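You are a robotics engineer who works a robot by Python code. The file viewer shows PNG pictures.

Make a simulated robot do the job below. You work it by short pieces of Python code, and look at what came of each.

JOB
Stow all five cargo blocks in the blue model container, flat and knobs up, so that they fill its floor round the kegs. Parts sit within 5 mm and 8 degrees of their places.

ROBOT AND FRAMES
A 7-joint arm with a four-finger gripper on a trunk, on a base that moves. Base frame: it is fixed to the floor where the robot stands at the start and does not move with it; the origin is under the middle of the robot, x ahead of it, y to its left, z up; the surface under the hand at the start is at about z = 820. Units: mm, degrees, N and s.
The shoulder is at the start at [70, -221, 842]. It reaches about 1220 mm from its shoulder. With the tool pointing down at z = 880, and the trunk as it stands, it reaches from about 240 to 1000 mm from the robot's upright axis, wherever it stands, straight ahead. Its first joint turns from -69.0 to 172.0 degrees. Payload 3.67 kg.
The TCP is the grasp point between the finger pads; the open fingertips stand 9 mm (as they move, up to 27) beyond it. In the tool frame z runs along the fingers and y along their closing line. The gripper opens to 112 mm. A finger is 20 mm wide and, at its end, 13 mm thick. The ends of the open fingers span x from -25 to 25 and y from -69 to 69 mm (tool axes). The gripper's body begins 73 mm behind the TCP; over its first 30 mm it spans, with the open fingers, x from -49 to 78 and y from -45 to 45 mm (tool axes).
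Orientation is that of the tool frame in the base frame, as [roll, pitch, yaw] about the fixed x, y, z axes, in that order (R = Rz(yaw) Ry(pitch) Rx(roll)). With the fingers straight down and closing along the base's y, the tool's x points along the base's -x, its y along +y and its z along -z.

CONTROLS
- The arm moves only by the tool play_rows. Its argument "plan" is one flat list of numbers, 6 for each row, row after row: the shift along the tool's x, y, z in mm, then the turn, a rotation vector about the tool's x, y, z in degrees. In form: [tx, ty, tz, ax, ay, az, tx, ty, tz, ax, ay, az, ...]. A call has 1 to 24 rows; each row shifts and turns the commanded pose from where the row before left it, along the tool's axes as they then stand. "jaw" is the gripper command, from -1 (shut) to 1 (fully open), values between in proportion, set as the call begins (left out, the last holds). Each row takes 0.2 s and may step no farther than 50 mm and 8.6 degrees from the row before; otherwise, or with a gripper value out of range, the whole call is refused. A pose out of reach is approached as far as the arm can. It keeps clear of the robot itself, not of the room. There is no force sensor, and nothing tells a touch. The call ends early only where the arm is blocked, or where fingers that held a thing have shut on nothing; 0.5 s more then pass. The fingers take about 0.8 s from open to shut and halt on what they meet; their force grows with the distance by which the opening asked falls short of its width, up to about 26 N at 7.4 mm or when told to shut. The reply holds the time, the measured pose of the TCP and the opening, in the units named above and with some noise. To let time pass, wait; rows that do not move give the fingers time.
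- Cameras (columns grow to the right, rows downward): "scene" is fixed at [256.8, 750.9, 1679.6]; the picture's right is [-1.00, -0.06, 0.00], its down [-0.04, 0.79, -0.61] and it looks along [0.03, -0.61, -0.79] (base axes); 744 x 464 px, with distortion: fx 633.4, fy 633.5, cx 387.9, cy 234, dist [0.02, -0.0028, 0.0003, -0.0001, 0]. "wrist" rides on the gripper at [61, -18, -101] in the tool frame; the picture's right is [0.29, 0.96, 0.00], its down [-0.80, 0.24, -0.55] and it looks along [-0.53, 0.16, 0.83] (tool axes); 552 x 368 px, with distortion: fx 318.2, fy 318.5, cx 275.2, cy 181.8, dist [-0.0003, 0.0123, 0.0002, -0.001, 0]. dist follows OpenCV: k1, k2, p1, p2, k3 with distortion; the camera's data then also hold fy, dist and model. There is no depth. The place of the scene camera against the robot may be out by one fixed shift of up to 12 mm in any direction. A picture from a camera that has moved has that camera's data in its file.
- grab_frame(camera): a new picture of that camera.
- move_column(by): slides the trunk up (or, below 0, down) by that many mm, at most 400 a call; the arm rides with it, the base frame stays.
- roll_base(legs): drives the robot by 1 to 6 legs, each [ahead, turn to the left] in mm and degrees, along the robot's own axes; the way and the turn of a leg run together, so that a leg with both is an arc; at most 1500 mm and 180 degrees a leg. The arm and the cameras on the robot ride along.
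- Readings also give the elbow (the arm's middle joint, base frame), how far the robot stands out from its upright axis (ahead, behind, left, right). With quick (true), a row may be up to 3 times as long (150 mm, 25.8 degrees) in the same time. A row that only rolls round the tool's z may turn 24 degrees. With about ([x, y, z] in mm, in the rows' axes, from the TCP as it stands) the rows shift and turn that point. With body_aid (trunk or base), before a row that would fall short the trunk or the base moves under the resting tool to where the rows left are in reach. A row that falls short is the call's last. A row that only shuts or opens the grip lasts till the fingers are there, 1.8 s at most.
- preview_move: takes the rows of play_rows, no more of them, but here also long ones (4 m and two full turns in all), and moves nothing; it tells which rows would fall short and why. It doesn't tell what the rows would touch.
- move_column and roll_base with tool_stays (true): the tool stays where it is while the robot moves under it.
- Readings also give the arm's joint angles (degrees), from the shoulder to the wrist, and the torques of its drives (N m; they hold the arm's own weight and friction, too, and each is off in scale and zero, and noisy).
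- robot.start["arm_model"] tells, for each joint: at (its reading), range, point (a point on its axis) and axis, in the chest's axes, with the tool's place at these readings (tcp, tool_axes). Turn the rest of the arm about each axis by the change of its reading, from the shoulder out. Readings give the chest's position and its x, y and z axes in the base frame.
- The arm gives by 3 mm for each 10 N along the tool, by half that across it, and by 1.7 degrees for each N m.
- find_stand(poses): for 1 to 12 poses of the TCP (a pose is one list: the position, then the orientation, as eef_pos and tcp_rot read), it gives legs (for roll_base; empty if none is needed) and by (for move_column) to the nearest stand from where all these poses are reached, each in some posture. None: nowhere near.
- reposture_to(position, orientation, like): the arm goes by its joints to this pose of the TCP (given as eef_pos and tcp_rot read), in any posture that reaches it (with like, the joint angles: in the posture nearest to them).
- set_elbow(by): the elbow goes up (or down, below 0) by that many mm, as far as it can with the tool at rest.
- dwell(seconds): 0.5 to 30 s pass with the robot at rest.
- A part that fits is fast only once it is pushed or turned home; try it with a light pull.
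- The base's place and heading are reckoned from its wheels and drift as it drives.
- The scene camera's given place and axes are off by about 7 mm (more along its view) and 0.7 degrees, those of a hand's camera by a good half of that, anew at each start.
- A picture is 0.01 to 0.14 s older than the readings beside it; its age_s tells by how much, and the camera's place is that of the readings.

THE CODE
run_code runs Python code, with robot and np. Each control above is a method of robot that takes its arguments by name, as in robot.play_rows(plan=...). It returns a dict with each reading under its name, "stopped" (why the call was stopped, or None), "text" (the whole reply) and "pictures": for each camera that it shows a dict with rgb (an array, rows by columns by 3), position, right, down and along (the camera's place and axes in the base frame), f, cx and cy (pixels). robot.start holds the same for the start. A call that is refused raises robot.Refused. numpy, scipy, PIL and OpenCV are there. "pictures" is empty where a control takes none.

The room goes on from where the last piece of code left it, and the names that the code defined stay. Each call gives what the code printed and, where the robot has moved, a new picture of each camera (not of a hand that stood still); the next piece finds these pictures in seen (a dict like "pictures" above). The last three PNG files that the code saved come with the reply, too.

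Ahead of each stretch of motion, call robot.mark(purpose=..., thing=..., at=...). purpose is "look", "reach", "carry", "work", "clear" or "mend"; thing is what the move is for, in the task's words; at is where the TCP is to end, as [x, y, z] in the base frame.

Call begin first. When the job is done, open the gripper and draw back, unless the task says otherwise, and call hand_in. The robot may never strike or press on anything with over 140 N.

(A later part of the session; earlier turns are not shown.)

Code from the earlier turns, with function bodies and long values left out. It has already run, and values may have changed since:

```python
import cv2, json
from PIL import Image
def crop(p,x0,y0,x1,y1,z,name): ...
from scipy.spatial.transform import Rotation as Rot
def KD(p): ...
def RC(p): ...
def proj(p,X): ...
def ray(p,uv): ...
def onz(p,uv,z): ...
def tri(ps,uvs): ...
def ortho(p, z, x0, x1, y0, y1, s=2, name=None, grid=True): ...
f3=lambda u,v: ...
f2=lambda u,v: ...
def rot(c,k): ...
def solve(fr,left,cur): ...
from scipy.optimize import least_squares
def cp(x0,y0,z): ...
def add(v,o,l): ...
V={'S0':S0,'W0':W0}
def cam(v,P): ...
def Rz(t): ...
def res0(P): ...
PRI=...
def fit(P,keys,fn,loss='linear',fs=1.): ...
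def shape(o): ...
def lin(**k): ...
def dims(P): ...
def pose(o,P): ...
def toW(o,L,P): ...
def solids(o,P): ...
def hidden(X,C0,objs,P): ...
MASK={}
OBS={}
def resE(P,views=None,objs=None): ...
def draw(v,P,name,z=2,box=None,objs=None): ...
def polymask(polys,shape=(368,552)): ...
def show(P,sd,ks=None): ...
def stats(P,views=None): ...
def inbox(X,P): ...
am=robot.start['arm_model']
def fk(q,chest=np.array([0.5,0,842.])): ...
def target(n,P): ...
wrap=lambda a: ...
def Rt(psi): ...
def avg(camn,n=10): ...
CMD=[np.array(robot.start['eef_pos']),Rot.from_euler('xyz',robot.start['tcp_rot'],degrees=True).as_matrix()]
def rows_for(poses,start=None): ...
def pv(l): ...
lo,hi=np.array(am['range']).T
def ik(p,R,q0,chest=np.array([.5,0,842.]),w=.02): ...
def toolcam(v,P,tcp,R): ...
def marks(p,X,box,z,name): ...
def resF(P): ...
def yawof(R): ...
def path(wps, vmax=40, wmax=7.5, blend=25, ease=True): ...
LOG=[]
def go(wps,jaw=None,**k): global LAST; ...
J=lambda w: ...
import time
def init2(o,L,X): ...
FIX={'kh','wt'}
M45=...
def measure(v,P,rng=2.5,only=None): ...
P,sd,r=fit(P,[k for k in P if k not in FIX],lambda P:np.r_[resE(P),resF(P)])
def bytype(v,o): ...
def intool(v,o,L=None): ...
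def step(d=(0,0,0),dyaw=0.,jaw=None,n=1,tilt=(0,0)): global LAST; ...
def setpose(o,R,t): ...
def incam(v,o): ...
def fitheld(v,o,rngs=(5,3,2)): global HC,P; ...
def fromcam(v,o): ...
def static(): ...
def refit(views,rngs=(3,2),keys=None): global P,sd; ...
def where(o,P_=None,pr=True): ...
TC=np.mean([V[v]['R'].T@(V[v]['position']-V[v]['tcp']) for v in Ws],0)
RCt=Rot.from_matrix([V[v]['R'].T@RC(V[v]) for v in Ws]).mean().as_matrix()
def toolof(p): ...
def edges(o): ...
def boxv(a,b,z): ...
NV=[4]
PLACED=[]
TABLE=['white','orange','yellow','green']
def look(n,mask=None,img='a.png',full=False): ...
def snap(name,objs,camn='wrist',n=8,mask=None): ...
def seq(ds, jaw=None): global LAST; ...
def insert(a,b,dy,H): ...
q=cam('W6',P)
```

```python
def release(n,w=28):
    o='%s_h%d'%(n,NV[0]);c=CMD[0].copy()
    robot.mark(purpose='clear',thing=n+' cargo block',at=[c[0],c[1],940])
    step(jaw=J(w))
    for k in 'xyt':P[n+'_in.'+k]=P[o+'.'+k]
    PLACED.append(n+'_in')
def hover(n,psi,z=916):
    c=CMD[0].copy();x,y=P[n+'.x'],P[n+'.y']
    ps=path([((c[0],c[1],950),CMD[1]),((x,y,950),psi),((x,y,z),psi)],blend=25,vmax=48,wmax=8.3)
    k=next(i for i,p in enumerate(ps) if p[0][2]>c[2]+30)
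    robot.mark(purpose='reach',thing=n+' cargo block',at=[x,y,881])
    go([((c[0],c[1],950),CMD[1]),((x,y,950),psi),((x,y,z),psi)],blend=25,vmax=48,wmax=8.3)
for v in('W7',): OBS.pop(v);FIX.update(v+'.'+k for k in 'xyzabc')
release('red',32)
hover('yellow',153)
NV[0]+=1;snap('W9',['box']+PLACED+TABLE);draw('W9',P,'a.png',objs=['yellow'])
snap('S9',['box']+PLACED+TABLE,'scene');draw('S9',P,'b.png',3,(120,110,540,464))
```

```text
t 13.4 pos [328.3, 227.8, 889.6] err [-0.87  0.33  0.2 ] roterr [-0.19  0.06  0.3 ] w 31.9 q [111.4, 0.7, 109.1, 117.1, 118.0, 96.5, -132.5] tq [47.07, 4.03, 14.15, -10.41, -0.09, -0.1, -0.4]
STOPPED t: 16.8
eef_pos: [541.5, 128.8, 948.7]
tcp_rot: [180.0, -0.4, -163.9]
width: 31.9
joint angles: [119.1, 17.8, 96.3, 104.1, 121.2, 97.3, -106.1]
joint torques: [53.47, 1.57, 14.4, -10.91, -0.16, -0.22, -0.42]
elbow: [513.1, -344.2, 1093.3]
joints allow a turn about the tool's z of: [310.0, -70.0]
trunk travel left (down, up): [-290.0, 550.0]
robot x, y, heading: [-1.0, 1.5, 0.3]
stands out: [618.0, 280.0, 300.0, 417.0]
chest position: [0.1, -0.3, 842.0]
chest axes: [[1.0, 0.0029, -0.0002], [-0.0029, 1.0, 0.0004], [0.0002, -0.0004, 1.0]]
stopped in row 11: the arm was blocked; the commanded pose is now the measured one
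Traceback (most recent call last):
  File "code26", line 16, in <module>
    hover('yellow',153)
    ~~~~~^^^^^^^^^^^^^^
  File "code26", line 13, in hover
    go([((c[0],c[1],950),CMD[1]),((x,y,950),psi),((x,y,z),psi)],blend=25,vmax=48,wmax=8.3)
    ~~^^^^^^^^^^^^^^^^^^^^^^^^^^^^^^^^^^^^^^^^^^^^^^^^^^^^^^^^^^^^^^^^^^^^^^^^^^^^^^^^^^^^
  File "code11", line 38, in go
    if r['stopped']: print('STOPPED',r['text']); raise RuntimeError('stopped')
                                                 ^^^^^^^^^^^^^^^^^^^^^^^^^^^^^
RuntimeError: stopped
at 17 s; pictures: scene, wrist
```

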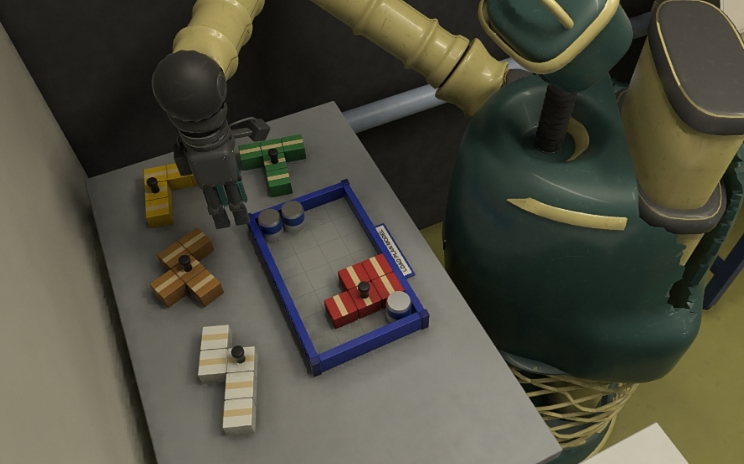

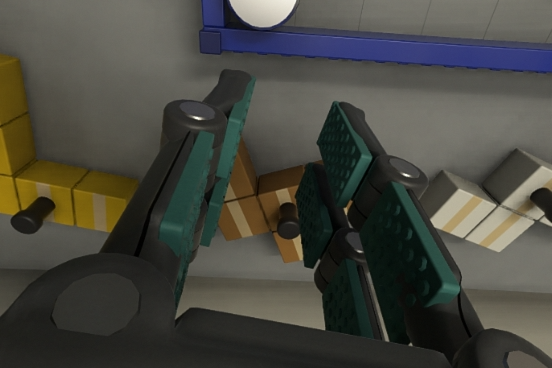

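```python
CMD[:]=[np.array(LAST['eef_pos']),Rot.from_euler('xyz',LAST['tcp_rot'],degrees=True).as_matrix()]
snap('S9',['box']+PLACED+TABLE,'scene',n=16);q=cam('S9',P)
im=(255*np.clip(V['S9']['rgbf']/160,0,1)**.55).astype(np.uint8);crop(im,0,0,744,464,2,'a.png');crop(im,400,200,470,280,8,'b.png')
av=Rz(P['box.t'])[:,0];bv=Rz(P['box.t'])[:,1]
for uv in[(420,229),(443,221)]:
    X=onz(q,[uv],0)[0];print(X,X@av,X@bv)
for uv in[(87,178),(335,102)]:
    X=onz(q,[uv],820)[0];print('table',X,X@av,X@bv)
e=np.array(LAST['elbow']);print('elbow',e@av,e@bv,proj(q,e))
print(fk(LAST['joint angles']))
for l in LOG: print(l[2]['t'],l[2]['elbow'],round(np.array(l[2]['elbow'])@av),l[2]['robot x, y, heading'],l[2]['chest axes'][0],l[2]['stands out'])
```

```text
[ 240.52 -580.07    0.  ] 623.8516710376133 -71.66984259252565
[ 163.35 -618.44    0.  ] 619.8914340360525 -157.76129712735056
table [863.81 -23.81 820.  ] 440.5674468174932 743.3899459016735
table [ 429.6  -255.57  820.  ] 432.130430678361 251.2735628462341
elbow 550.1653443621042 281.18204754736274 [281.94 -51.34]
(array([542.17, 127.3 , 948.29]), array([[-0.96, -0.28, -0.01],
       [-0.28,  0.96, -0.  ],
       [ 0.01, -0.  , -1.  ]]), [array([  70.4, -136.2,  842.1]), array([  70.4, -221.5,  842.1]), array([ 200.19, -269.25,  914.33]), array([ 510.73, -345.85, 1091.88]), array([ 542.56, -195.83, 1129.4 ]), array([ 543.6 ,  128.02, 1169.78]), array([ 543.24,  127.87, 1114.78])])
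1.9 [388.6, -33.9, 1210.1] 218 [-1.0, 1.5, 0.1] [1.0, 0.0, 0.0] [487.0, 280.0, 464.0, 305.0]
3.8 [407.3, -86.5, 1215.6] 274 [-1.0, 1.5, 0.1] [1.0, 0.0, -0.0001] [506.0, 280.0, 394.0, 300.0]
4.3 [409.6, -81.1, 1212.1] 270 [-1.0, 1.5, 0.1] [1.0, 0.0, -0.0001] [505.0, 280.0, 397.0, 300.0]
5.3 [409.6, -81.1, 1212.1] 270 [-1.0, 1.5, 0.1] [1.0, 0.0, -0.0001] [505.0, 280.0, 397.0, 301.0]
9.2 [538.6, -192.8, 1067.5] 430 [-1.0, 1.5, 0.1] [1.0, 0.0, 0.0] [635.0, 280.0, 300.0, 300.0]
10.1 [544.8, -193.2, 1056.8] 434 [-1.0, 1.5, 0.1] [1.0, 0.0, 0.0] [640.0, 280.0, 300.0, 300.0]
11.9 [553.6, -193.4, 1039.9] 438 [-1.0, 1.5, 0.1] [1.0, 0.0, -0.0001] [646.0, 280.0, 300.0, 300.0]
12.3 [552.3, -193.2, 1040.1] 437 [-1.0, 1.5, 0.1] [1.0, 0.0, -0.0002] [646.0, 280.0, 300.0, 300.0]
12.8 [549.4, -195.1, 1040.3] 437 [-1.0, 1.5, 0.1] [1.0, 0.0, -0.0004] [646.0, 280.0, 300.0, 300.0]
13.4 [549.4, -195.1, 1040.3] 437 [-1.0, 1.5, 0.1] [1.0, 0.0, -0.0002] [646.0, 280.0, 300.0, 300.0]
16.8 [513.1, -344.2, 1093.3] 550 [-1.0, 1.5, 0.3] [1.0, 0.0029, -0.0002] [618.0, 280.0, 300.0, 417.0]
at 17 s; pictures: a.png, b.png
```

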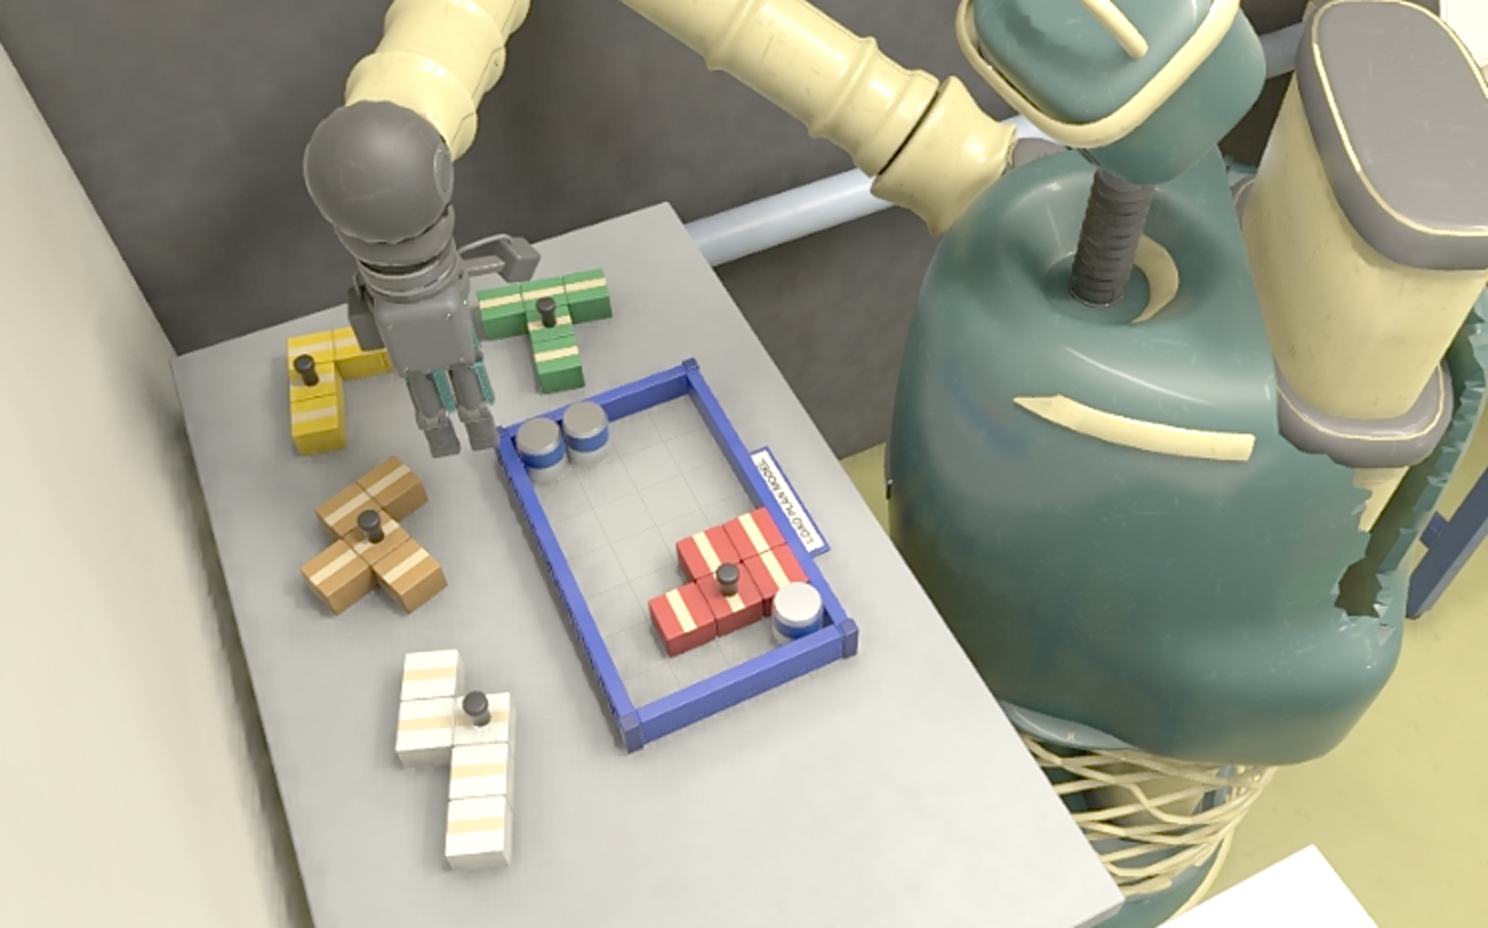

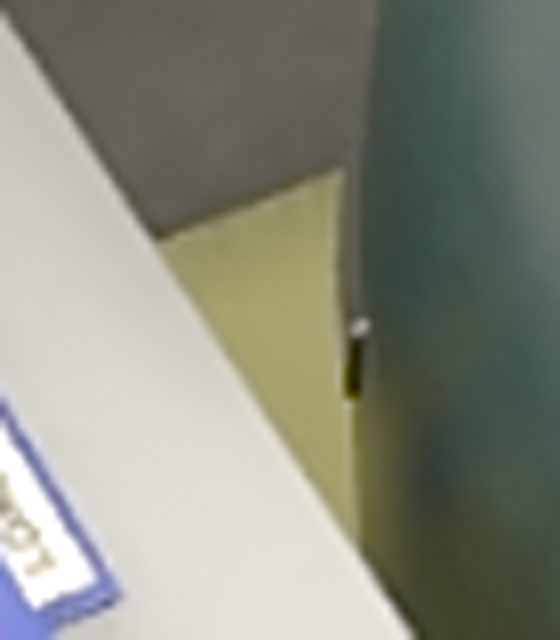

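```python
r=robot.preview_move(plan=[0,0,-5,0,0,0]);print({k:v for k,v in r.items() if k!='pictures'})
SHO=np.array([70.4,-221.5,842.1])
def swv(q):
    _,_,ps=fk(q);u=ps[5]-ps[1];u/=np.linalg.norm(u);n=np.array([0,0,1.])-u*u[2];n/=np.linalg.norm(n);m=np.cross(u,n);e=ps[3]-ps[1]
    return np.degrees(np.arctan2(e@m,e@n))
print(swv(am['at']),[round(swv(l[2]['joint angles']),1) for l in LOG])
def iks(p,R,s,q0):
    def f(q):
        a,b,_=fk(q); return np.r_[a-p,Rot.from_matrix(b@R.T).as_rotvec(degrees=True)*5,swv(q)-s]
    r=least_squares(f,np.clip(q0,lo+.01,hi-.01),bounds=(lo,hi));return r.x,r.cost
q0=np.array(LAST['joint angles'])
for nm,p,y in[('now',CMD[0],196),('yellow',(713,25,881),153),('green',(516,-55,881),198),('green hi',(516,-55,965),198),('yplace',(346,283,889),254),('wplace',(409,87,889),164),('wplace hi',(409,87,965),164),('white',(500,339,881),233),('orange',(615,186,881),184)]:
    for s in(60,45,35,25,15):
        q,c=iks(np.array(p,float),Rt(y),s,q0);e=fk(q)[2][3];print(nm,s,q.round(0),e.round(0),round(e@av),'' if c<.01 else 'X')
def simik(poses,q):
    out=[]
    for p,R in poses: q=ik(p,R,q);out.append(q)
    return out
for a,b in[(None,0),(0,1),(3,4),(4,6),(9,10)]:
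    qa=np.array(am['at'] if a is None else LOG[a][2]['joint angles']);qb=np.array(LOG[b][2]['joint angles'])
    pa,Ra,_=fk(qa);pb,Rb,_=fk(qb);rv=Rot.from_matrix(Rb@Ra.T).as_rotvec()
    qs=simik([(pa+(pb-pa)*t,Rot.from_rotvec(rv*t).as_matrix()@Ra) for t in np.linspace(.1,1,10)],qa);print('minnorm',round(swv(qa),1),'->',round(swv(qs[-1]),1),'real',round(swv(qb),1))
```

```text
{'stopped': None, 'text': 'every row is in reach', 'every row is in reach': ''}
71.13851556199621 [np.float64(50.5), np.float64(50.1), np.float64(50.1), np.float64(50.1), np.float64(81.9), np.float64(82.1), np.float64(82.2), np.float64(82.1), np.float64(82.1), np.float64(82.0), np.float64(77.3)]
now 60 [ 133.   17.   81.  104.  131.   86. -114.] [ 446. -343. 1183.] 516 
now 45 [ 144.   14.   68.  104.  141.   77. -123.] [ 381. -318. 1250.] 463 
now 35 [ 151.   11.   60.  104.  148.   72. -130.] [ 335. -290. 1286.] 416 
now 25 [ 158.    7.   53.  104.  157.   69. -138.] [ 289. -255. 1314.] 363 
now 15 [ 162.    3.   47.  104.  164.   66. -144.] [ 251. -220. 1331.] 314 X
yellow 60 [129.  22.  67.  94. 125.  83. -91.] [ 465. -386. 1141.] 563 
yellow 45 [139.  17.  53.  94. 137.  74. -98.] [ 422. -344. 1207.] 506 
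yellow 35 [ 144.   12.   45.   94.  145.   70. -104.] [ 393. -307. 1242.] 459 
yellow 25 [ 149.    7.   37.   94.  154.   66. -111.] [ 365. -262. 1270.] 407 
yellow 15 [ 152.    1.   30.   94.  164.   63. -119.] [ 339. -214. 1289.] 352 X
green 60 [ 141.   36.   66.  123.  129.   79. -124.] [ 356. -503. 1174.] 613 
green 45 [ 154.   30.   51.  123.  138.   69. -134.] [ 294. -455. 1251.] 541 
green 35 [ 161.   24.   43.  123.  146.   63. -142.] [ 253. -411. 1292.] 482 
green 25 [ 167.   17.   35.  123.  154.   59. -151.] [ 214. -357. 1324.] 417 
green 15 [ 170.   12.   31.  123.  161.   56. -158.] [ 190. -315. 1341.] 368 X
green hi 60 [ 146.   36.   69.  117.  135.   85. -128.] [ 331. -499. 1198.] 597 
green hi 45 [ 158.   30.   53.  117.  144.   77. -138.] [ 262. -456. 1266.] 526 
green hi 35 [ 165.   25.   44.  117.  151.   72. -145.] [ 218. -415. 1303.] 468 
green hi 25 [ 170.   20.   38.  117.  157.   69. -152.] [ 185. -374. 1327.] 417 X
green hi 15 [ 170.   19.   38.  117.  157.   69. -153.] [ 186. -369. 1329.] 413 X
yplace 60 [ 128.   -1.   95.  110.  127.   81. -145.] [ 477. -177. 1165.] 387 
yplace 45 [ 140.   -1.   86.  110.  137.   71. -153.] [ 407. -177. 1238.] 353 
yplace 35 [ 148.   -2.   80.  110.  145.   66. -161.] [ 353. -169. 1277.] 319 
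yplace 25 [ 155.   -4.   74.  110.  154.   62. -169.] [ 294. -153. 1308.] 277 
yplace 15 [ 159.   -5.   72.  110.  158.   60. -172.] [ 268. -144. 1318.] 256 X
wplace 60 [133.  23.  85. 125. 130.  79. -68.] [ 432. -389. 1178.] 550 
wplace 45 [147.  20.  73. 125. 139.  69. -78.] [ 354. -369. 1254.] 494 
wplace 35 [155.  17.  65. 125. 147.  64. -86.] [ 298. -343. 1295.] 445 
wplace 25 [163.  13.  57. 125. 155.  59. -95.] [ 241. -309. 1327.] 387 
wplace 15 [ 170.    8.   51.  125.  164.   56. -105.] [ 187. -268. 1348.] 325 X
wplace hi 60 [137.  23.  89. 119. 136.  85. -71.] [ 409. -394. 1199.] 543 
wplace hi 45 [150.  22.  75. 119. 145.  77. -81.] [ 327. -380. 1267.] 491 
wplace hi 35 [158.  19.  67. 119. 151.  72. -89.] [ 270. -359. 1304.] 444 
wplace hi 25 [166.  15.  59. 119. 159.  68. -98.] [ 212. -327. 1333.] 389 
wplace hi 15 [ 170.   13.   55.  119.  163.   67. -103.] [ 180. -305. 1345.] 354 X
white 60 [ 125.   -5.   86.   91.  125.   83. -140.] [ 493. -141. 1137.] 363 
white 45 [ 135.   -6.   76.   91.  137.   75. -148.] [ 437. -128. 1201.] 324 
white 35 [ 142.   -8.   70.   91.  145.   70. -154.] [ 394. -111. 1236.] 289 
white 25 [ 148.  -11.   64.   91.  154.   67. -161.] [ 348.  -89. 1263.] 247 
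white 15 [ 154.  -14.   58.   91.  164.   64. -168.] [ 302.  -62. 1281.] 201 X
orange 60 [ 126.   10.   77.   95.  125.   83. -105.] [ 493. -278. 1143.] 482 
orange 45 [ 137.    7.   65.   95.  137.   74. -113.] [ 439. -249. 1209.] 431 
orange 35 [ 143.    3.   58.   95.  145.   69. -119.] [ 401. -221. 1245.] 388 
orange 25 [ 149.   -1.   51.   95.  154.   65. -126.] [ 361. -186. 1273.] 338 
orange 15 [ 154.   -6.   44.   95.  164.   63. -134.] [ 322. -146. 1292.] 284 X
minnorm 71.1 -> 64.6 real 50.5
minnorm 50.5 -> 49.9 real 50.1
minnorm 50.1 -> 83.5 real 81.9
minnorm 81.9 -> 82.2 real 82.2
minnorm 82.0 -> 81.3 real 77.3
at 17 s; pictures: scene, wrist
```

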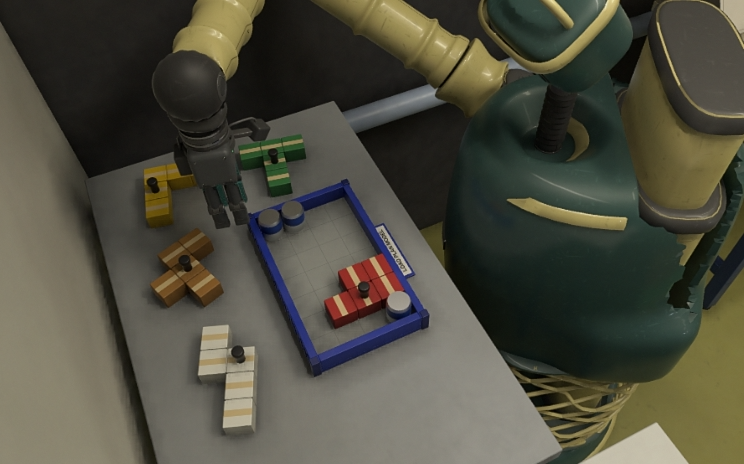

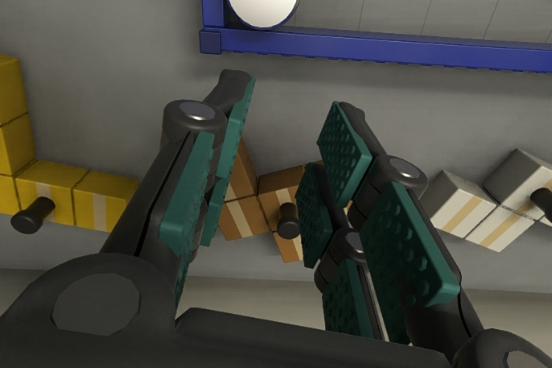

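```python
def st(r): print('t',r['t'],r['stopped'],'pos',r['eef_pos'],r['tcp_rot'],'q',r['joint angles'],'tq',r['joint torques'],'elbow',r['elbow'],'a',round(np.array(r['elbow'])@av),'swv',round(swv(r['joint angles'])),r['robot x, y, heading'],r['chest position'],r['chest axes'][0])
robot.mark(purpose='mend',thing='elbow, clear of the wall',at=[float(x) for x in CMD[0]])
LAST=robot.set_elbow(by=200);st(LAST)
def predict(wps,**k):
    qs=simik(path(wps,**k),np.array(LAST['joint angles']));print('pred elbow a',[round(fk(q)[2][3]@av) for q in qs],'swv',round(swv(qs[-1])),'q',qs[-1].round(0));return qs
x,y=P['yellow.x'],P['yellow.y']
predict([((x,y,950),153),((x,y,916),153)])
NV[0]=9;snap('W9',['box']+PLACED+TABLE);draw('W9',P,'a.png')
```

```text
t 19.1 None pos [541.3, 128.4, 949.1] [180.0, -0.4, -163.8] q [151.3, 11.0, 59.7, 104.1, 148.7, 72.5, -130.3] tq [40.13, 5.99, 8.71, -17.34, -0.22, -0.07, -0.33] elbow [336.9, -286.5, 1286.3] a 414 swv 35 [-1.0, 1.5, 0.3] [0.4, 0.5, 843.1] [1.0, 0.0041, -0.0001]
pred elbow a [417, 419, 422, 424, 425, 426, 429, 430] swv 30 q [ 148.   10.   42.   92.  151.   71. -109.]
W9 tool by camera - cmd [ 0.61  0.48 -0.45] [ 0.02 -0.03 -0.09]
at 19 s; pictures: scene, wrist, a.png
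```

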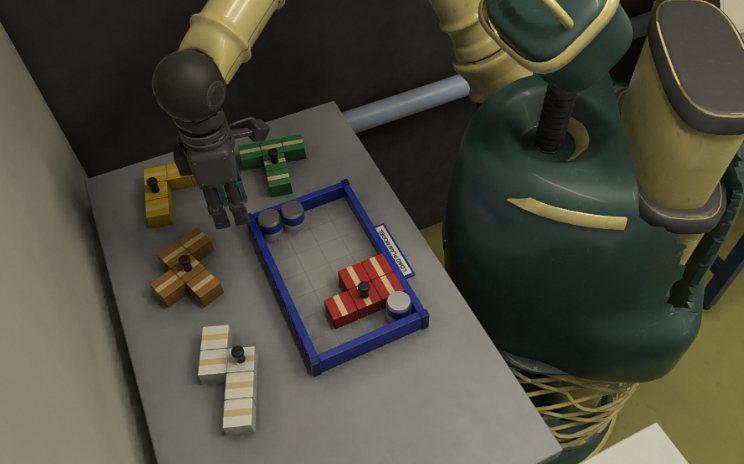

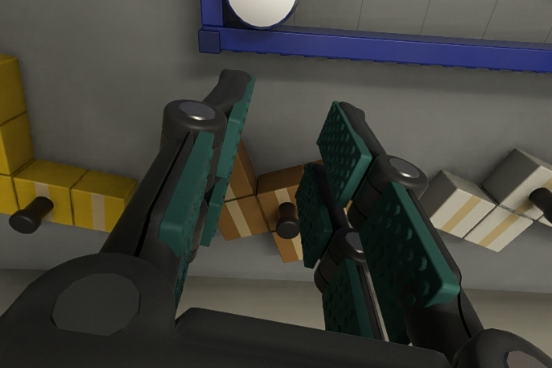

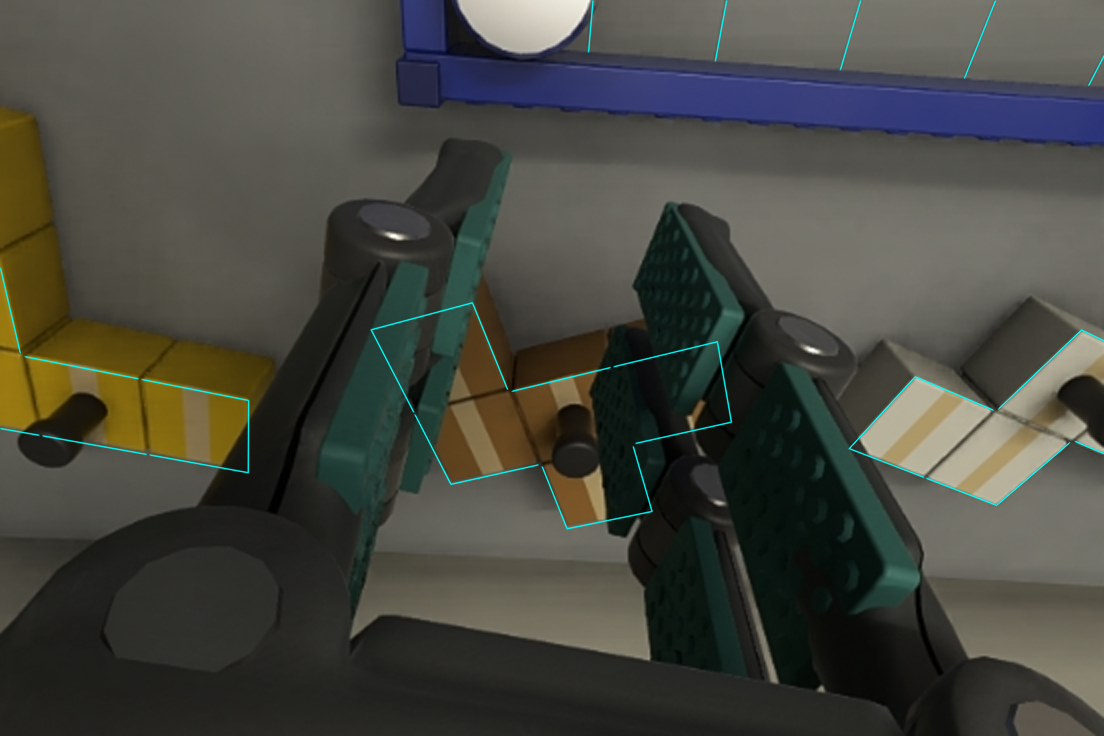

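```python
M32=polymask([[(0,320),(45,272),(100,252),(132,195),(160,150),(162,110),(178,99),(204,98),(221,68),(258,72),(234,175),(222,195),(212,246),(200,248),(186,268),(176,312),(190,306),(324,330),(312,275),(302,266),(295,195),(306,162),(322,162),(315,143),(333,99),(362,108),(385,152),(414,158),(430,182),(420,205),(461,282),(459,303),(468,335),(484,326),(530,335),(552,355),(552,368),(0,368)]])
MASK['W9']=M32
MASK['S9']=polymask([[(150,60),(275,115),(270,142),(240,145),(252,228),(210,230),(200,190),(172,175)]],(464,744))
refit(['W9','S9'],(3,2));show(P,sd,[k for k in sd if k[0]!='W' or k[1]=='9']);where('red_in')
def play(ps,jaw=None):
    global LAST
    LAST=r=robot.play_rows(plan=rows_for(ps),**({} if jaw is None else {'jaw':float(jaw)}))
    CMD[:]=ps[-1];LOG.append((CMD[0].copy(),CMD[1].copy(),{a:b for a,b in r.items() if a!='pictures'}));st(r)
    if r['stopped']: print(r['text']);raise RuntimeError('stopped')
def guard(ps,lim=490):
    a=[fk(q)[2][3]@av for q in simik(ps,np.array(LAST['joint angles']))];print('pred a max/end',round(max(a)),round(a[-1]))
    if max(a)>lim: raise RuntimeError('elbow too near the wall')
x,y=P['yellow.x'],P['yellow.y']
robot.mark(purpose='reach',thing='yellow cargo block',at=[x,y,881])
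ps=path([((x,y,950),153),((x,y,916),153)])
guard(ps);play(ps[:4]);guard(ps[4:],465);play(ps[4:],J(45))
NV[0]=10;snap('W10',['box']+PLACED+TABLE,mask=M45);draw('W10',P,'a.png',objs=['yellow'])
```

```text
W9 {'yellow': (27, 0.29), 'white': (33, 0.06), 'box': (17, 0.37), 'orange': (18, 0.2)}
S9 {'white': (22, 0.05), 'green': (14, 0.08), 'red_in': (14, 0.08), 'yellow': (9, 0.13), 'orange': (19, 0.1), 'box': (42, 0.1)}
z0=820.50(0.73)  c=40.05(0.05)  g=1.27(0.08)  h=29.17(0.20)  fl=7.65(0.24)  tw=9.36(0.03)  wh=34.77(0.26)  cl=0.36(0.06)  sx=1.92(1.35)  sy=-4.45(1.09)  sz=6.71(1.19)  sa=0.20(0.05)  sb=-0.52(0.08)  sc=0.37(0.07)  wx=-0.33(0.25)  wy=-0.72(0.24)  wz=2.20(0.74)  wa=0.08(0.05)  wb=-0.22(0.05)  wc=-0.09(0.08)  white.x=499.73(0.38)  white.y=338.74(0.37)  white.t=-81.21(0.13)  red.x=217.62(0.37)  red.y=407.18(0.31)  red.t=-68.60(0.14)  orange.x=615.11(0.49)  orange.y=185.78(0.54)  orange.t=-40.97(0.15)  yellow.x=712.49(0.73)  yellow.y=24.40(0.75)  yellow.t=-72.17(0.17)  green.x=516.40(0.71)  green.y=-55.49(0.68)  green.t=-71.87(0.23)  box.x=249.57(0.33)  box.y=251.03(0.32)  box.t=-60.93(0.09)  fd=0.50(0.38)  red_2.x=197.06(0.36)  red_2.y=333.90(0.34)  red_2.t=-69.38(0.11)  tl=38.10(0.08)  red_in.x=330.25(0.39)  red_in.y=227.10(0.50)  red_in.t=29.44(0.28)  W9.x=-0.41(0.46)  W9.y=-0.19(0.45)  W9.z=0.76(0.30)  W9.a=-0.06(0.06)  W9.b=-0.05(0.07)  W9.c=0.04(0.05)
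red_in offset in box axes [ 0.04 -1.19  0.  ] yaw 0.37 tilt [0. 0.]
  cells [[0.0, -1.2, 0.0], [-0.2, -1.2, 0.0], [0.3, -1.2, 0.0], [0.0, -0.9, 0.0], [0.3, -0.9, 0.0]]
pred a max/end 431 431
t 20.4 None pos [637.5, 70.8, 949.6] [-179.9, -0.1, 172.2] q [146.3, 14.5, 55.9, 97.0, 143.8, 76.5, -113.7] tq [46.83, 2.74, 9.65, -16.68, -0.07, -0.23, -0.44] elbow [370.6, -320.2, 1257.1] a 460 swv 40 [-1.1, 1.5, 0.3] [0.0, 0.6, 843.4] [1.0, 0.0043, -0.0002]
pred a max/end 469 469
Traceback (most recent call last):
  File "code30", line 17, in <module>
    guard(ps);play(ps[:4]);guard(ps[4:],465);play(ps[4:],J(45))
                           ~~~~~^^^^^^^^^^^^
  File "code30", line 13, in guard
    if max(a)>lim: raise RuntimeError('elbow too near the wall')
                   ^^^^^^^^^^^^^^^^^^^^^^^^^^^^^^^^^^^^^^^^^^^^^
RuntimeError: elbow too near the wall
at 20 s; pictures: scene, wrist
```

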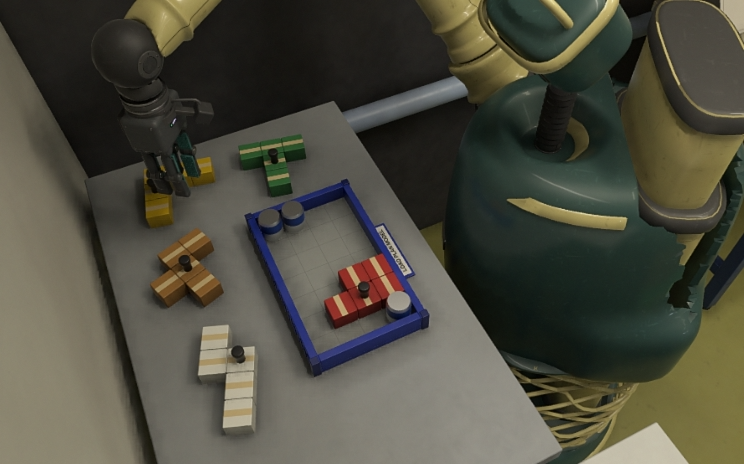

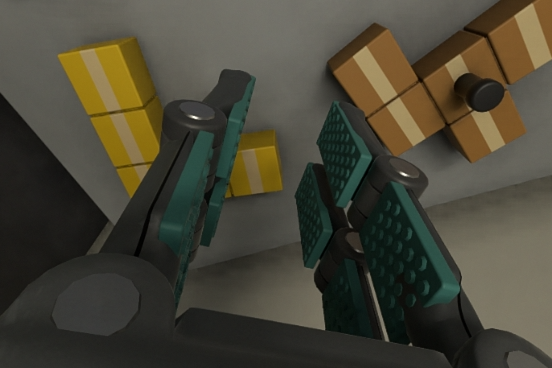

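```python
def minsw(p,y,dx=0,dth=0,dz=0,mg=20):
    Rb=Rz(dth);pl=Rb.T@(np.array(p,float)-[dx,0,dz]);q=np.array(LAST['joint angles']);best=None
    for s in range(70,9,-3):
        q,c=iks(pl,Rt(180),s,q)
        if c>.01 or q[0]>hi[0]-mg or q[4]>hi[4]-mg: break
        e=Rb@fk(q)[2][3]+[dx,0,dz];best=(s,round(e@av),round(e[2]),q[:6].round(0).tolist())
    return best
for cfg in[(0,0,0),(0,0,100),(0,0,200),(0,0,300),(0,0,400),(-150,0,0),(0,25,0),(0,-20,0)]:
    print(cfg)
    for nm,p in[('yellow',(713,25,881)),('green',(516,-55,881)),('green hi',(516,-55,965)),('wplace hi',(409,87,965)),('white',(500,339,881)),('yplace',(346,283,889))]:
        print('   ',nm,minsw(p,180,*cfg))
```

```text
(0, 0, 0)
    yellow (37, 469, 1236, [143.0, 13.0, 47.0, 94.0, 143.0, 70.0])
    green (52, 577, 1217, [148.0, 33.0, 58.0, 123.0, 134.0, 73.0])
    green hi (58, 589, 1208, [147.0, 35.0, 67.0, 117.0, 136.0, 84.0])
    wplace hi (46, 495, 1263, [149.0, 22.0, 76.0, 119.0, 144.0, 77.0])
    white (37, 296, 1229, [141.0, -8.0, 71.0, 91.0, 143.0, 71.0])
    yplace (37, 326, 1270, [146.0, -2.0, 81.0, 110.0, 144.0, 67.0])
(0, 0, 100)
    yellow (34, 467, 1315, [139.0, 11.0, 42.0, 99.0, 141.0, 60.0])
    green (43, 546, 1335, [149.0, 27.0, 47.0, 128.0, 131.0, 58.0])
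    green hi (52, 580, 1313, [148.0, 33.0, 57.0, 124.0, 132.0, 72.0])
    wplace hi (40, 470, 1371, [150.0, 18.0, 68.0, 126.0, 141.0, 64.0])
    white (34, 279, 1308, [138.0, -11.0, 66.0, 96.0, 142.0, 61.0])
    yplace (31, 283, 1366, [147.0, -7.0, 73.0, 115.0, 143.0, 54.0])
(0, 0, 200)
    yellow (28, 445, 1394, [136.0, 6.0, 35.0, 101.0, 142.0, 49.0])
    green (28, 466, 1462, [149.0, 15.0, 34.0, 131.0, 132.0, 39.0])
    green hi (40, 530, 1444, [150.0, 25.0, 44.0, 129.0, 131.0, 55.0])
    wplace hi (34, 430, 1474, [149.0, 12.0, 59.0, 131.0, 136.0, 50.0])
    white (28, 239, 1386, [137.0, -17.0, 58.0, 99.0, 143.0, 50.0])
    yplace (25, 225, 1448, [147.0, -14.0, 66.0, 118.0, 141.0, 42.0])
(0, 0, 300)
    yellow (22, 418, 1457, [131.0, 0.0, 29.0, 102.0, 144.0, 39.0])
    green (13, 373, 1545, [144.0, -0.0, 23.0, 132.0, 138.0, 20.0])
    green hi (25, 448, 1565, [149.0, 12.0, 31.0, 132.0, 133.0, 35.0])
    wplace hi (22, 336, 1578, [150.0, -1.0, 49.0, 134.0, 136.0, 32.0])
    white (25, 206, 1442, [132.0, -23.0, 52.0, 99.0, 141.0, 42.0])
    yplace (22, 174, 1503, [143.0, -22.0, 60.0, 118.0, 135.0, 32.0])
(0, 0, 400)
    yellow (19, 405, 1498, [123.0, -4.0, 25.0, 100.0, 142.0, 31.0])
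    green (10, 362, 1571, [133.0, -6.0, 19.0, 129.0, 115.0, 11.0])
    green hi (10, 352, 1639, [144.0, -3.0, 21.0, 131.0, 142.0, 16.0])
    wplace hi (10, 228, 1643, [147.0, -16.0, 40.0, 134.0, 139.0, 15.0])
    white (34, 233, 1450, [119.0, -23.0, 50.0, 97.0, 124.0, 41.0])
    yplace (37, 224, 1484, [123.0, -23.0, 57.0, 116.0, 107.0, 38.0])
(-150, 0, 0)
    yellow (40, 389, 1161, [131.0, 7.0, 47.0, 68.0, 141.0, 80.0])
    green (37, 424, 1258, [150.0, 20.0, 41.0, 104.0, 143.0, 68.0])
    green hi (46, 453, 1243, [148.0, 24.0, 51.0, 99.0, 140.0, 80.0])
    wplace hi (43, 398, 1263, [148.0, 17.0, 63.0, 104.0, 143.0, 77.0])
    white (37, 218, 1183, [134.0, -11.0, 63.0, 73.0, 144.0, 77.0])
    yplace (37, 264, 1247, [143.0, -2.0, 70.0, 98.0, 144.0, 70.0])
(0, 25, 0)
    yellow (61, 598, 1155, [150.0, 46.0, 42.0, 109.0, 126.0, 81.0])
    green None
    green hi None
    wplace hi (64, 577, 1179, [149.0, 44.0, 75.0, 129.0, 139.0, 88.0])
    white (37, 327, 1259, [146.0, 12.0, 55.0, 105.0, 143.0, 68.0])
    yplace (40, 357, 1272, [149.0, 16.0, 68.0, 121.0, 142.0, 67.0])
(0, -20, 0)
    yellow (37, 428, 1203, [136.0, -5.0, 60.0, 81.0, 144.0, 74.0])
    green (37, 464, 1272, [149.0, 12.0, 62.0, 113.0, 143.0, 66.0])
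    green hi (43, 481, 1266, [148.0, 15.0, 69.0, 107.0, 143.0, 77.0])
    wplace hi (46, 455, 1258, [143.0, 8.0, 87.0, 111.0, 142.0, 78.0])
    white None
    yplace (37, 297, 1257, [147.0, -14.0, 92.0, 103.0, 144.0, 69.0])
at 20 s; pictures: none, as the robot has not moved
```

```python
q=cam('S9',P);im=(255*np.clip(V['S9']['rgbf']/200,0,1)**.6).astype(np.uint8);z=3;x0=420
im=cv2.resize(im[:,x0:],None,fx=z,fy=z,interpolation=cv2.INTER_CUBIC)
for dx,col in((0,(0,255,255)),(-150,(255,0,255))):
    for zz in(0,820):
        X=np.array([[280,300,zz],[-280,300,zz],[-280,-300,zz],[280,-300,zz]],float)+[dx,0,0]
        cv2.polylines(im,[((proj(q,X)-[x0,0])*z).astype(np.int32)],True,col,1)
Image.fromarray(im).save('a.png')
print('blue foot',onz(q,[(706,307)],0),'white top',onz(q,[(721,8),(744,32)],820),'near table',onz(q,[(656,423),(585,463),(690,463)],820))
print(robot.start['stands out'],LAST['stands out'])
```

```text
blue foot [[-635.55 -321.35    0.  ]] white top [[-433.05 -621.05  820.  ]
 [-459.23 -528.31  820.  ]] near table [[ -85.43  390.93  820.  ]
 [  19.06  451.3   820.  ]
 [-118.78  443.3   820.  ]]
[505.0, 280.0, 464.0, 307.0] [699.0, 280.0, 300.0, 410.0]
at 20 s; pictures: a.png
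```

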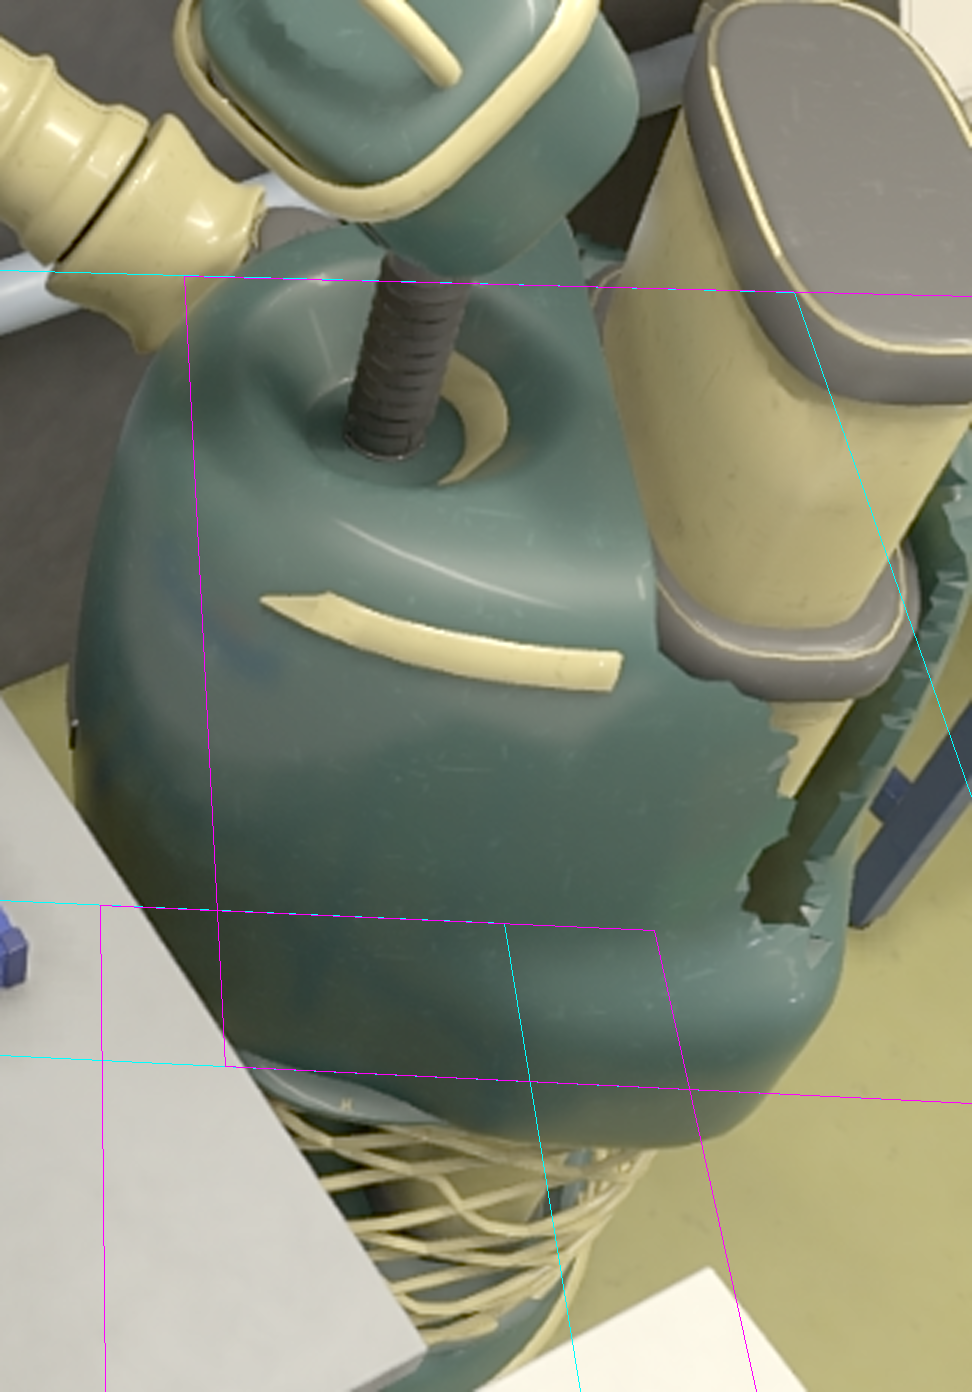

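```python
NV[0]=10;snap('W10',['box']+PLACED+TABLE,mask=M32);refit(['W10'],(3,2));show(P,sd,[k for k in sd if k[0]!='W' or k[:3]=='W10'])
robot.mark(purpose='mend',thing='elbow, clear of the wall',at=[float(x) for x in CMD[0]])
LAST=robot.roll_base(legs=[[-150,0]],tool_stays=True);st(LAST);print(LAST['text'])
NV[0]=11;snap('W11',['box']+PLACED+TABLE,mask=M32);draw('W11',P,'a.png')
```

```text
W10 tool by camera - cmd [1.15 0.16 1.05] [-0.13 -0.04 -0.1 ]
W10 {'yellow': (51, 0.18), 'orange': (69, 0.04)}
z0=820.04(0.70)  c=40.04(0.04)  g=1.32(0.07)  h=29.25(0.19)  fl=7.82(0.23)  tw=9.35(0.02)  wh=34.94(0.24)  cl=0.35(0.06)  sx=2.10(1.23)  sy=-3.59(1.02)  sz=7.21(0.98)  sa=0.23(0.05)  sb=-0.53(0.07)  sc=0.36(0.06)  wx=-0.36(0.22)  wy=-0.65(0.24)  wz=2.53(0.67)  wa=0.12(0.04)  wb=-0.21(0.04)  wc=-0.09(0.06)  white.x=499.63(0.35)  white.y=338.86(0.30)  white.t=-81.21(0.12)  red.x=217.63(0.35)  red.y=407.27(0.28)  red.t=-68.60(0.13)  orange.x=615.06(0.40)  orange.y=185.96(0.40)  orange.t=-40.95(0.09)  yellow.x=712.53(0.54)  yellow.y=24.59(0.54)  yellow.t=-71.91(0.10)  green.x=516.40(0.58)  green.y=-55.44(0.52)  green.t=-71.85(0.23)  box.x=249.53(0.31)  box.y=251.13(0.27)  box.t=-60.92(0.07)  fd=0.36(0.35)  red_2.x=197.14(0.34)  red_2.y=333.84(0.32)  red_2.t=-69.37(0.10)  tl=38.08(0.07)  red_in.x=330.20(0.37)  red_in.y=227.29(0.47)  red_in.t=29.45(0.27)  W10.x=0.29(0.45)  W10.y=-0.36(0.45)  W10.z=0.29(0.24)  W10.a=0.05(0.06)  W10.b=0.05(0.07)  W10.c=-0.08(0.06)
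t 24.3 None pos [636.4, 69.4, 949.3] [-179.9, -0.2, 172.1] q [135.7, 8.5, 54.4, 74.2, 140.8, 83.5, -124.4] tq [61.73, 3.83, 10.2, -16.09, -0.19, -0.23, -0.32] elbow [297.1, -269.5, 1197.2] a 380 swv 43 [-152.5, -3.7, 0.2] [-151.3, -0.5, 842.5] [1.0, 0.0011, -0.0001]
t: 24.3
eef_pos: [636.4, 69.4, 949.3]
tcp_rot: [-179.9, -0.2, 172.1]
width: 31.9
joint angles: [135.7, 8.5, 54.4, 74.2, 140.8, 83.5, -124.4]
joint torques: [61.73, 3.83, 10.2, -16.09, -0.19, -0.23, -0.32]
elbow: [297.1, -269.5, 1197.2]
trunk travel left (down, up): [-291.0, 549.0]
robot x, y, heading: [-152.5, -3.7, 0.2]
stands out: [847.0, 280.0, 300.0, 364.0]
chest position: [-151.3, -0.5, 842.5]
chest axes: [[1.0, 0.0011, -0.0001], [-0.0011, 1.0, 0.0002], [0.0001, -0.0002, 1.0]]
W11 tool by camera - cmd [ 0.56 -1.84 -0.15] [-0.27  0.03 -0.24]
at 24 s; pictures: scene, wrist, a.png
```

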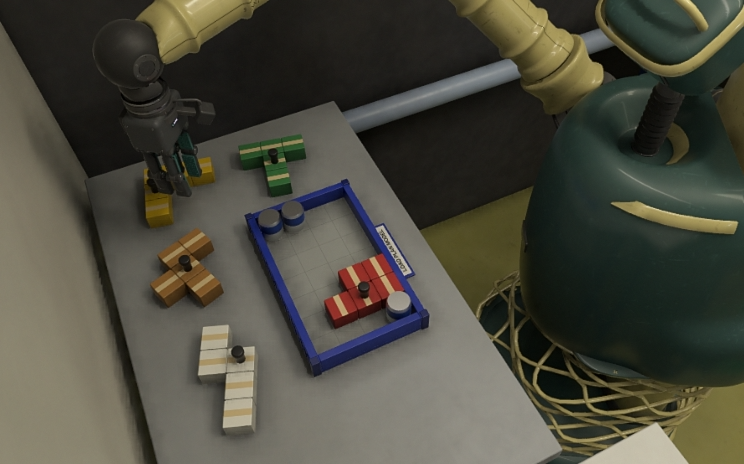

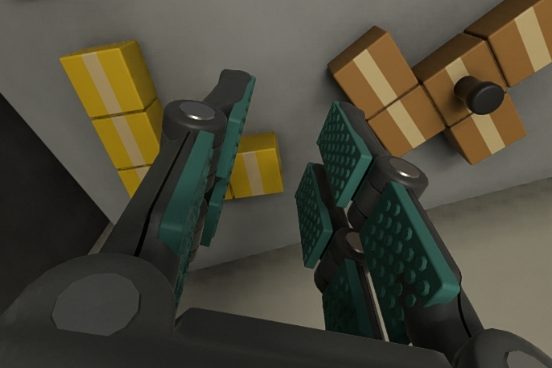

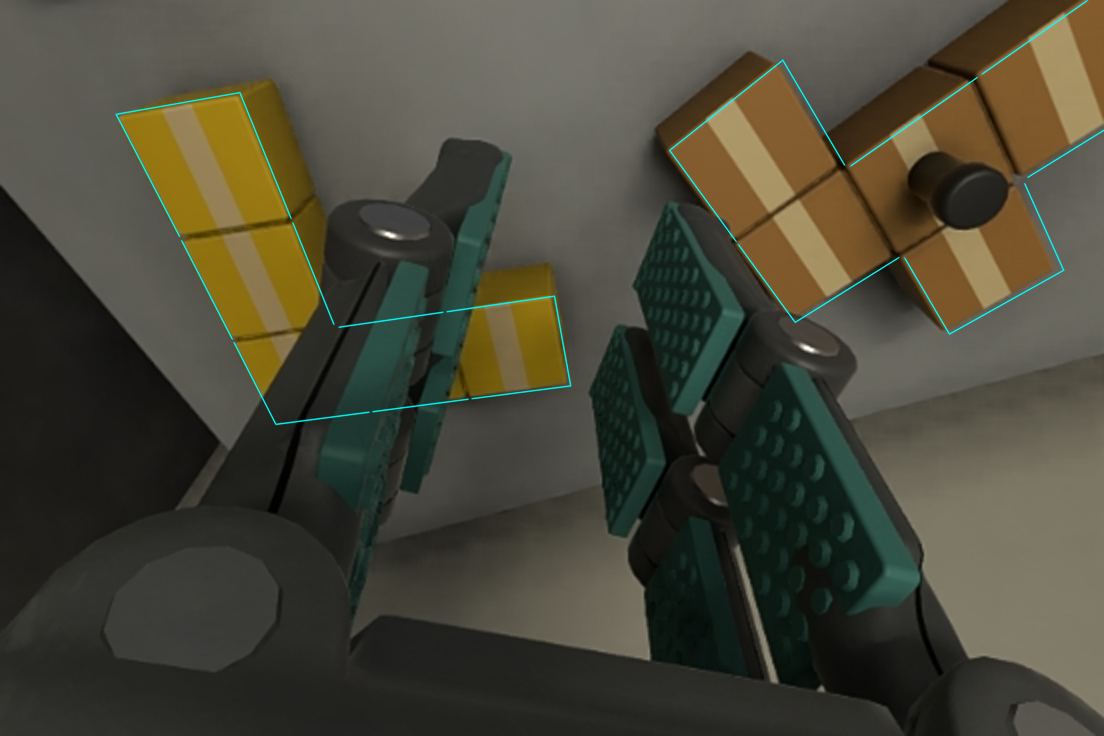

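```python
CH=np.array([-151.5,-.5,842.]);fk.__defaults__=(CH,);ik.__defaults__=(CH,.02)
for k,s in(('bx',4),('by',4),('bz',1.5),('bt',.3)):P[k]=0.;PRI[k]=(0,s)
_cam=cam;PIV=np.array([450,150,900.])
def cam(v,P):
    q=_cam(v,P)
    if v[0]=='W' and int(v[1:])>=11:
        R=Rz(P['bt']);q['position']=R@(q['position']-PIV)+PIV+[P['bx'],P['by'],P['bz']]
        for k in('right','down','along'):q[k]=R@q[k]
    return q
def torob(X): return Rz(-P['bt'])@(np.array(X,float)-PIV-[P['bx'],P['by'],P['bz']])+PIV
def intool(v,o,L=None):
    q=cam(v,P);Rc=RC(q)@Rot.from_rotvec(np.radians([P['wa'],P['wb'],P['wc']])).as_matrix().T
    Rm=Rc@RCt.T;tm=q['position']-Rc@np.array([P['wx'],P['wy'],P['wz']])-Rm@TC
    X=toW(o,[0,0,P['h']] if L is None else L,P);return Rm.T@(X-tm),X-tm,tm,Rm
refit(['W11'],(5,3,2),['bx','by','bz','bt']+['W11.'+k for k in 'xyzabc']);show(P,sd)
x,y,_=torob([P['yellow.x'],P['yellow.y'],881]);X,t=target('yellow',P)
pv([((x,y,950),153),((x,y,880),153),((x,y,965),153),((X[0],X[1],965),254),((X[0],X[1],888),254)])
predict([((x,y,950),153),((x,y,880),153),((x,y,965),153),((X[0],X[1],965),254),((X[0],X[1],888),254)])
robot.mark(purpose='reach',thing='yellow cargo block',at=[x,y,881])
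ps=path([((x,y,945),153),((x,y,914),153)]);guard(ps,450);play(ps,J(45))
def aim(n,mask=M45,img='a.png'):
    NV[0]+=1;v='W%d'%NV[0];snap(v,['box']+PLACED+TABLE,mask=mask)
    refit([v],(5,3,2),[v+'.'+k for k in 'xyzabc']);show(P,sd);draw(v,P,img,objs=[n])
    a,d,tm,Rm=intool(v,n,[0,0,P['h']+22]);print('knob head from tcp',d,'tilt',Rot.from_matrix(Rm@Rt(yawof(Rm)).T).as_rotvec(degrees=True));return d
time.sleep(1);d=aim('yellow')
```

```text
W11 {'yellow': (51, 0.2), 'orange': (70, 0.04)}
bx=-0.64(0.65)  by=1.24(0.65)  bz=1.10(0.56)  bt=-0.03(0.10)  W11.x=-0.17(0.59)  W11.y=0.14(0.59)  W11.z=0.19(0.56)  W11.a=0.04(0.03)  W11.b=-0.01(0.06)  W11.c=-0.00(0.09)
every row is in reach
pred elbow a [379, 379, 378, 385, 386, 377, 374, 373, 373, 371, 369, 366, 362, 356, 350, 343, 334, 324, 313, 308, 310, 311] swv 50 q [ 134.    0.   79.   98.  133.   77. -166.]
pred a max/end 385 385
t 25.8 None pos [715.3, 20.8, 915.3] [-179.8, -0.2, 153.1] q [131.1, 7.2, 48.4, 64.9, 141.6, 83.3, -114.3] tq [67.8, 2.53, 9.58, -16.48, -0.2, -0.22, -0.35] elbow [325.5, -260.8, 1164.2] a 386 swv 41 [-152.4, -3.7, 0.2] [-151.2, -0.5, 842.6] [1.0, 0.0011, -0.0002]
W12 tool by camera - cmd [ 1.76 -1.3   1.11] [-0.19  0.24 -0.1 ]
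W12 {'yellow': (48, 0.08)}
W12.x=0.22(0.25)  W12.y=-0.82(0.27)  W12.z=-0.17(0.13)  W12.a=-0.00(0.08)  W12.b=0.02(0.08)  W12.c=-0.07(0.05)
knob head from tcp [ -1.93   2.2  -44.74] tilt [-0.19  0.26  0.  ]
at 26 s; pictures: scene, wrist, a.png
```

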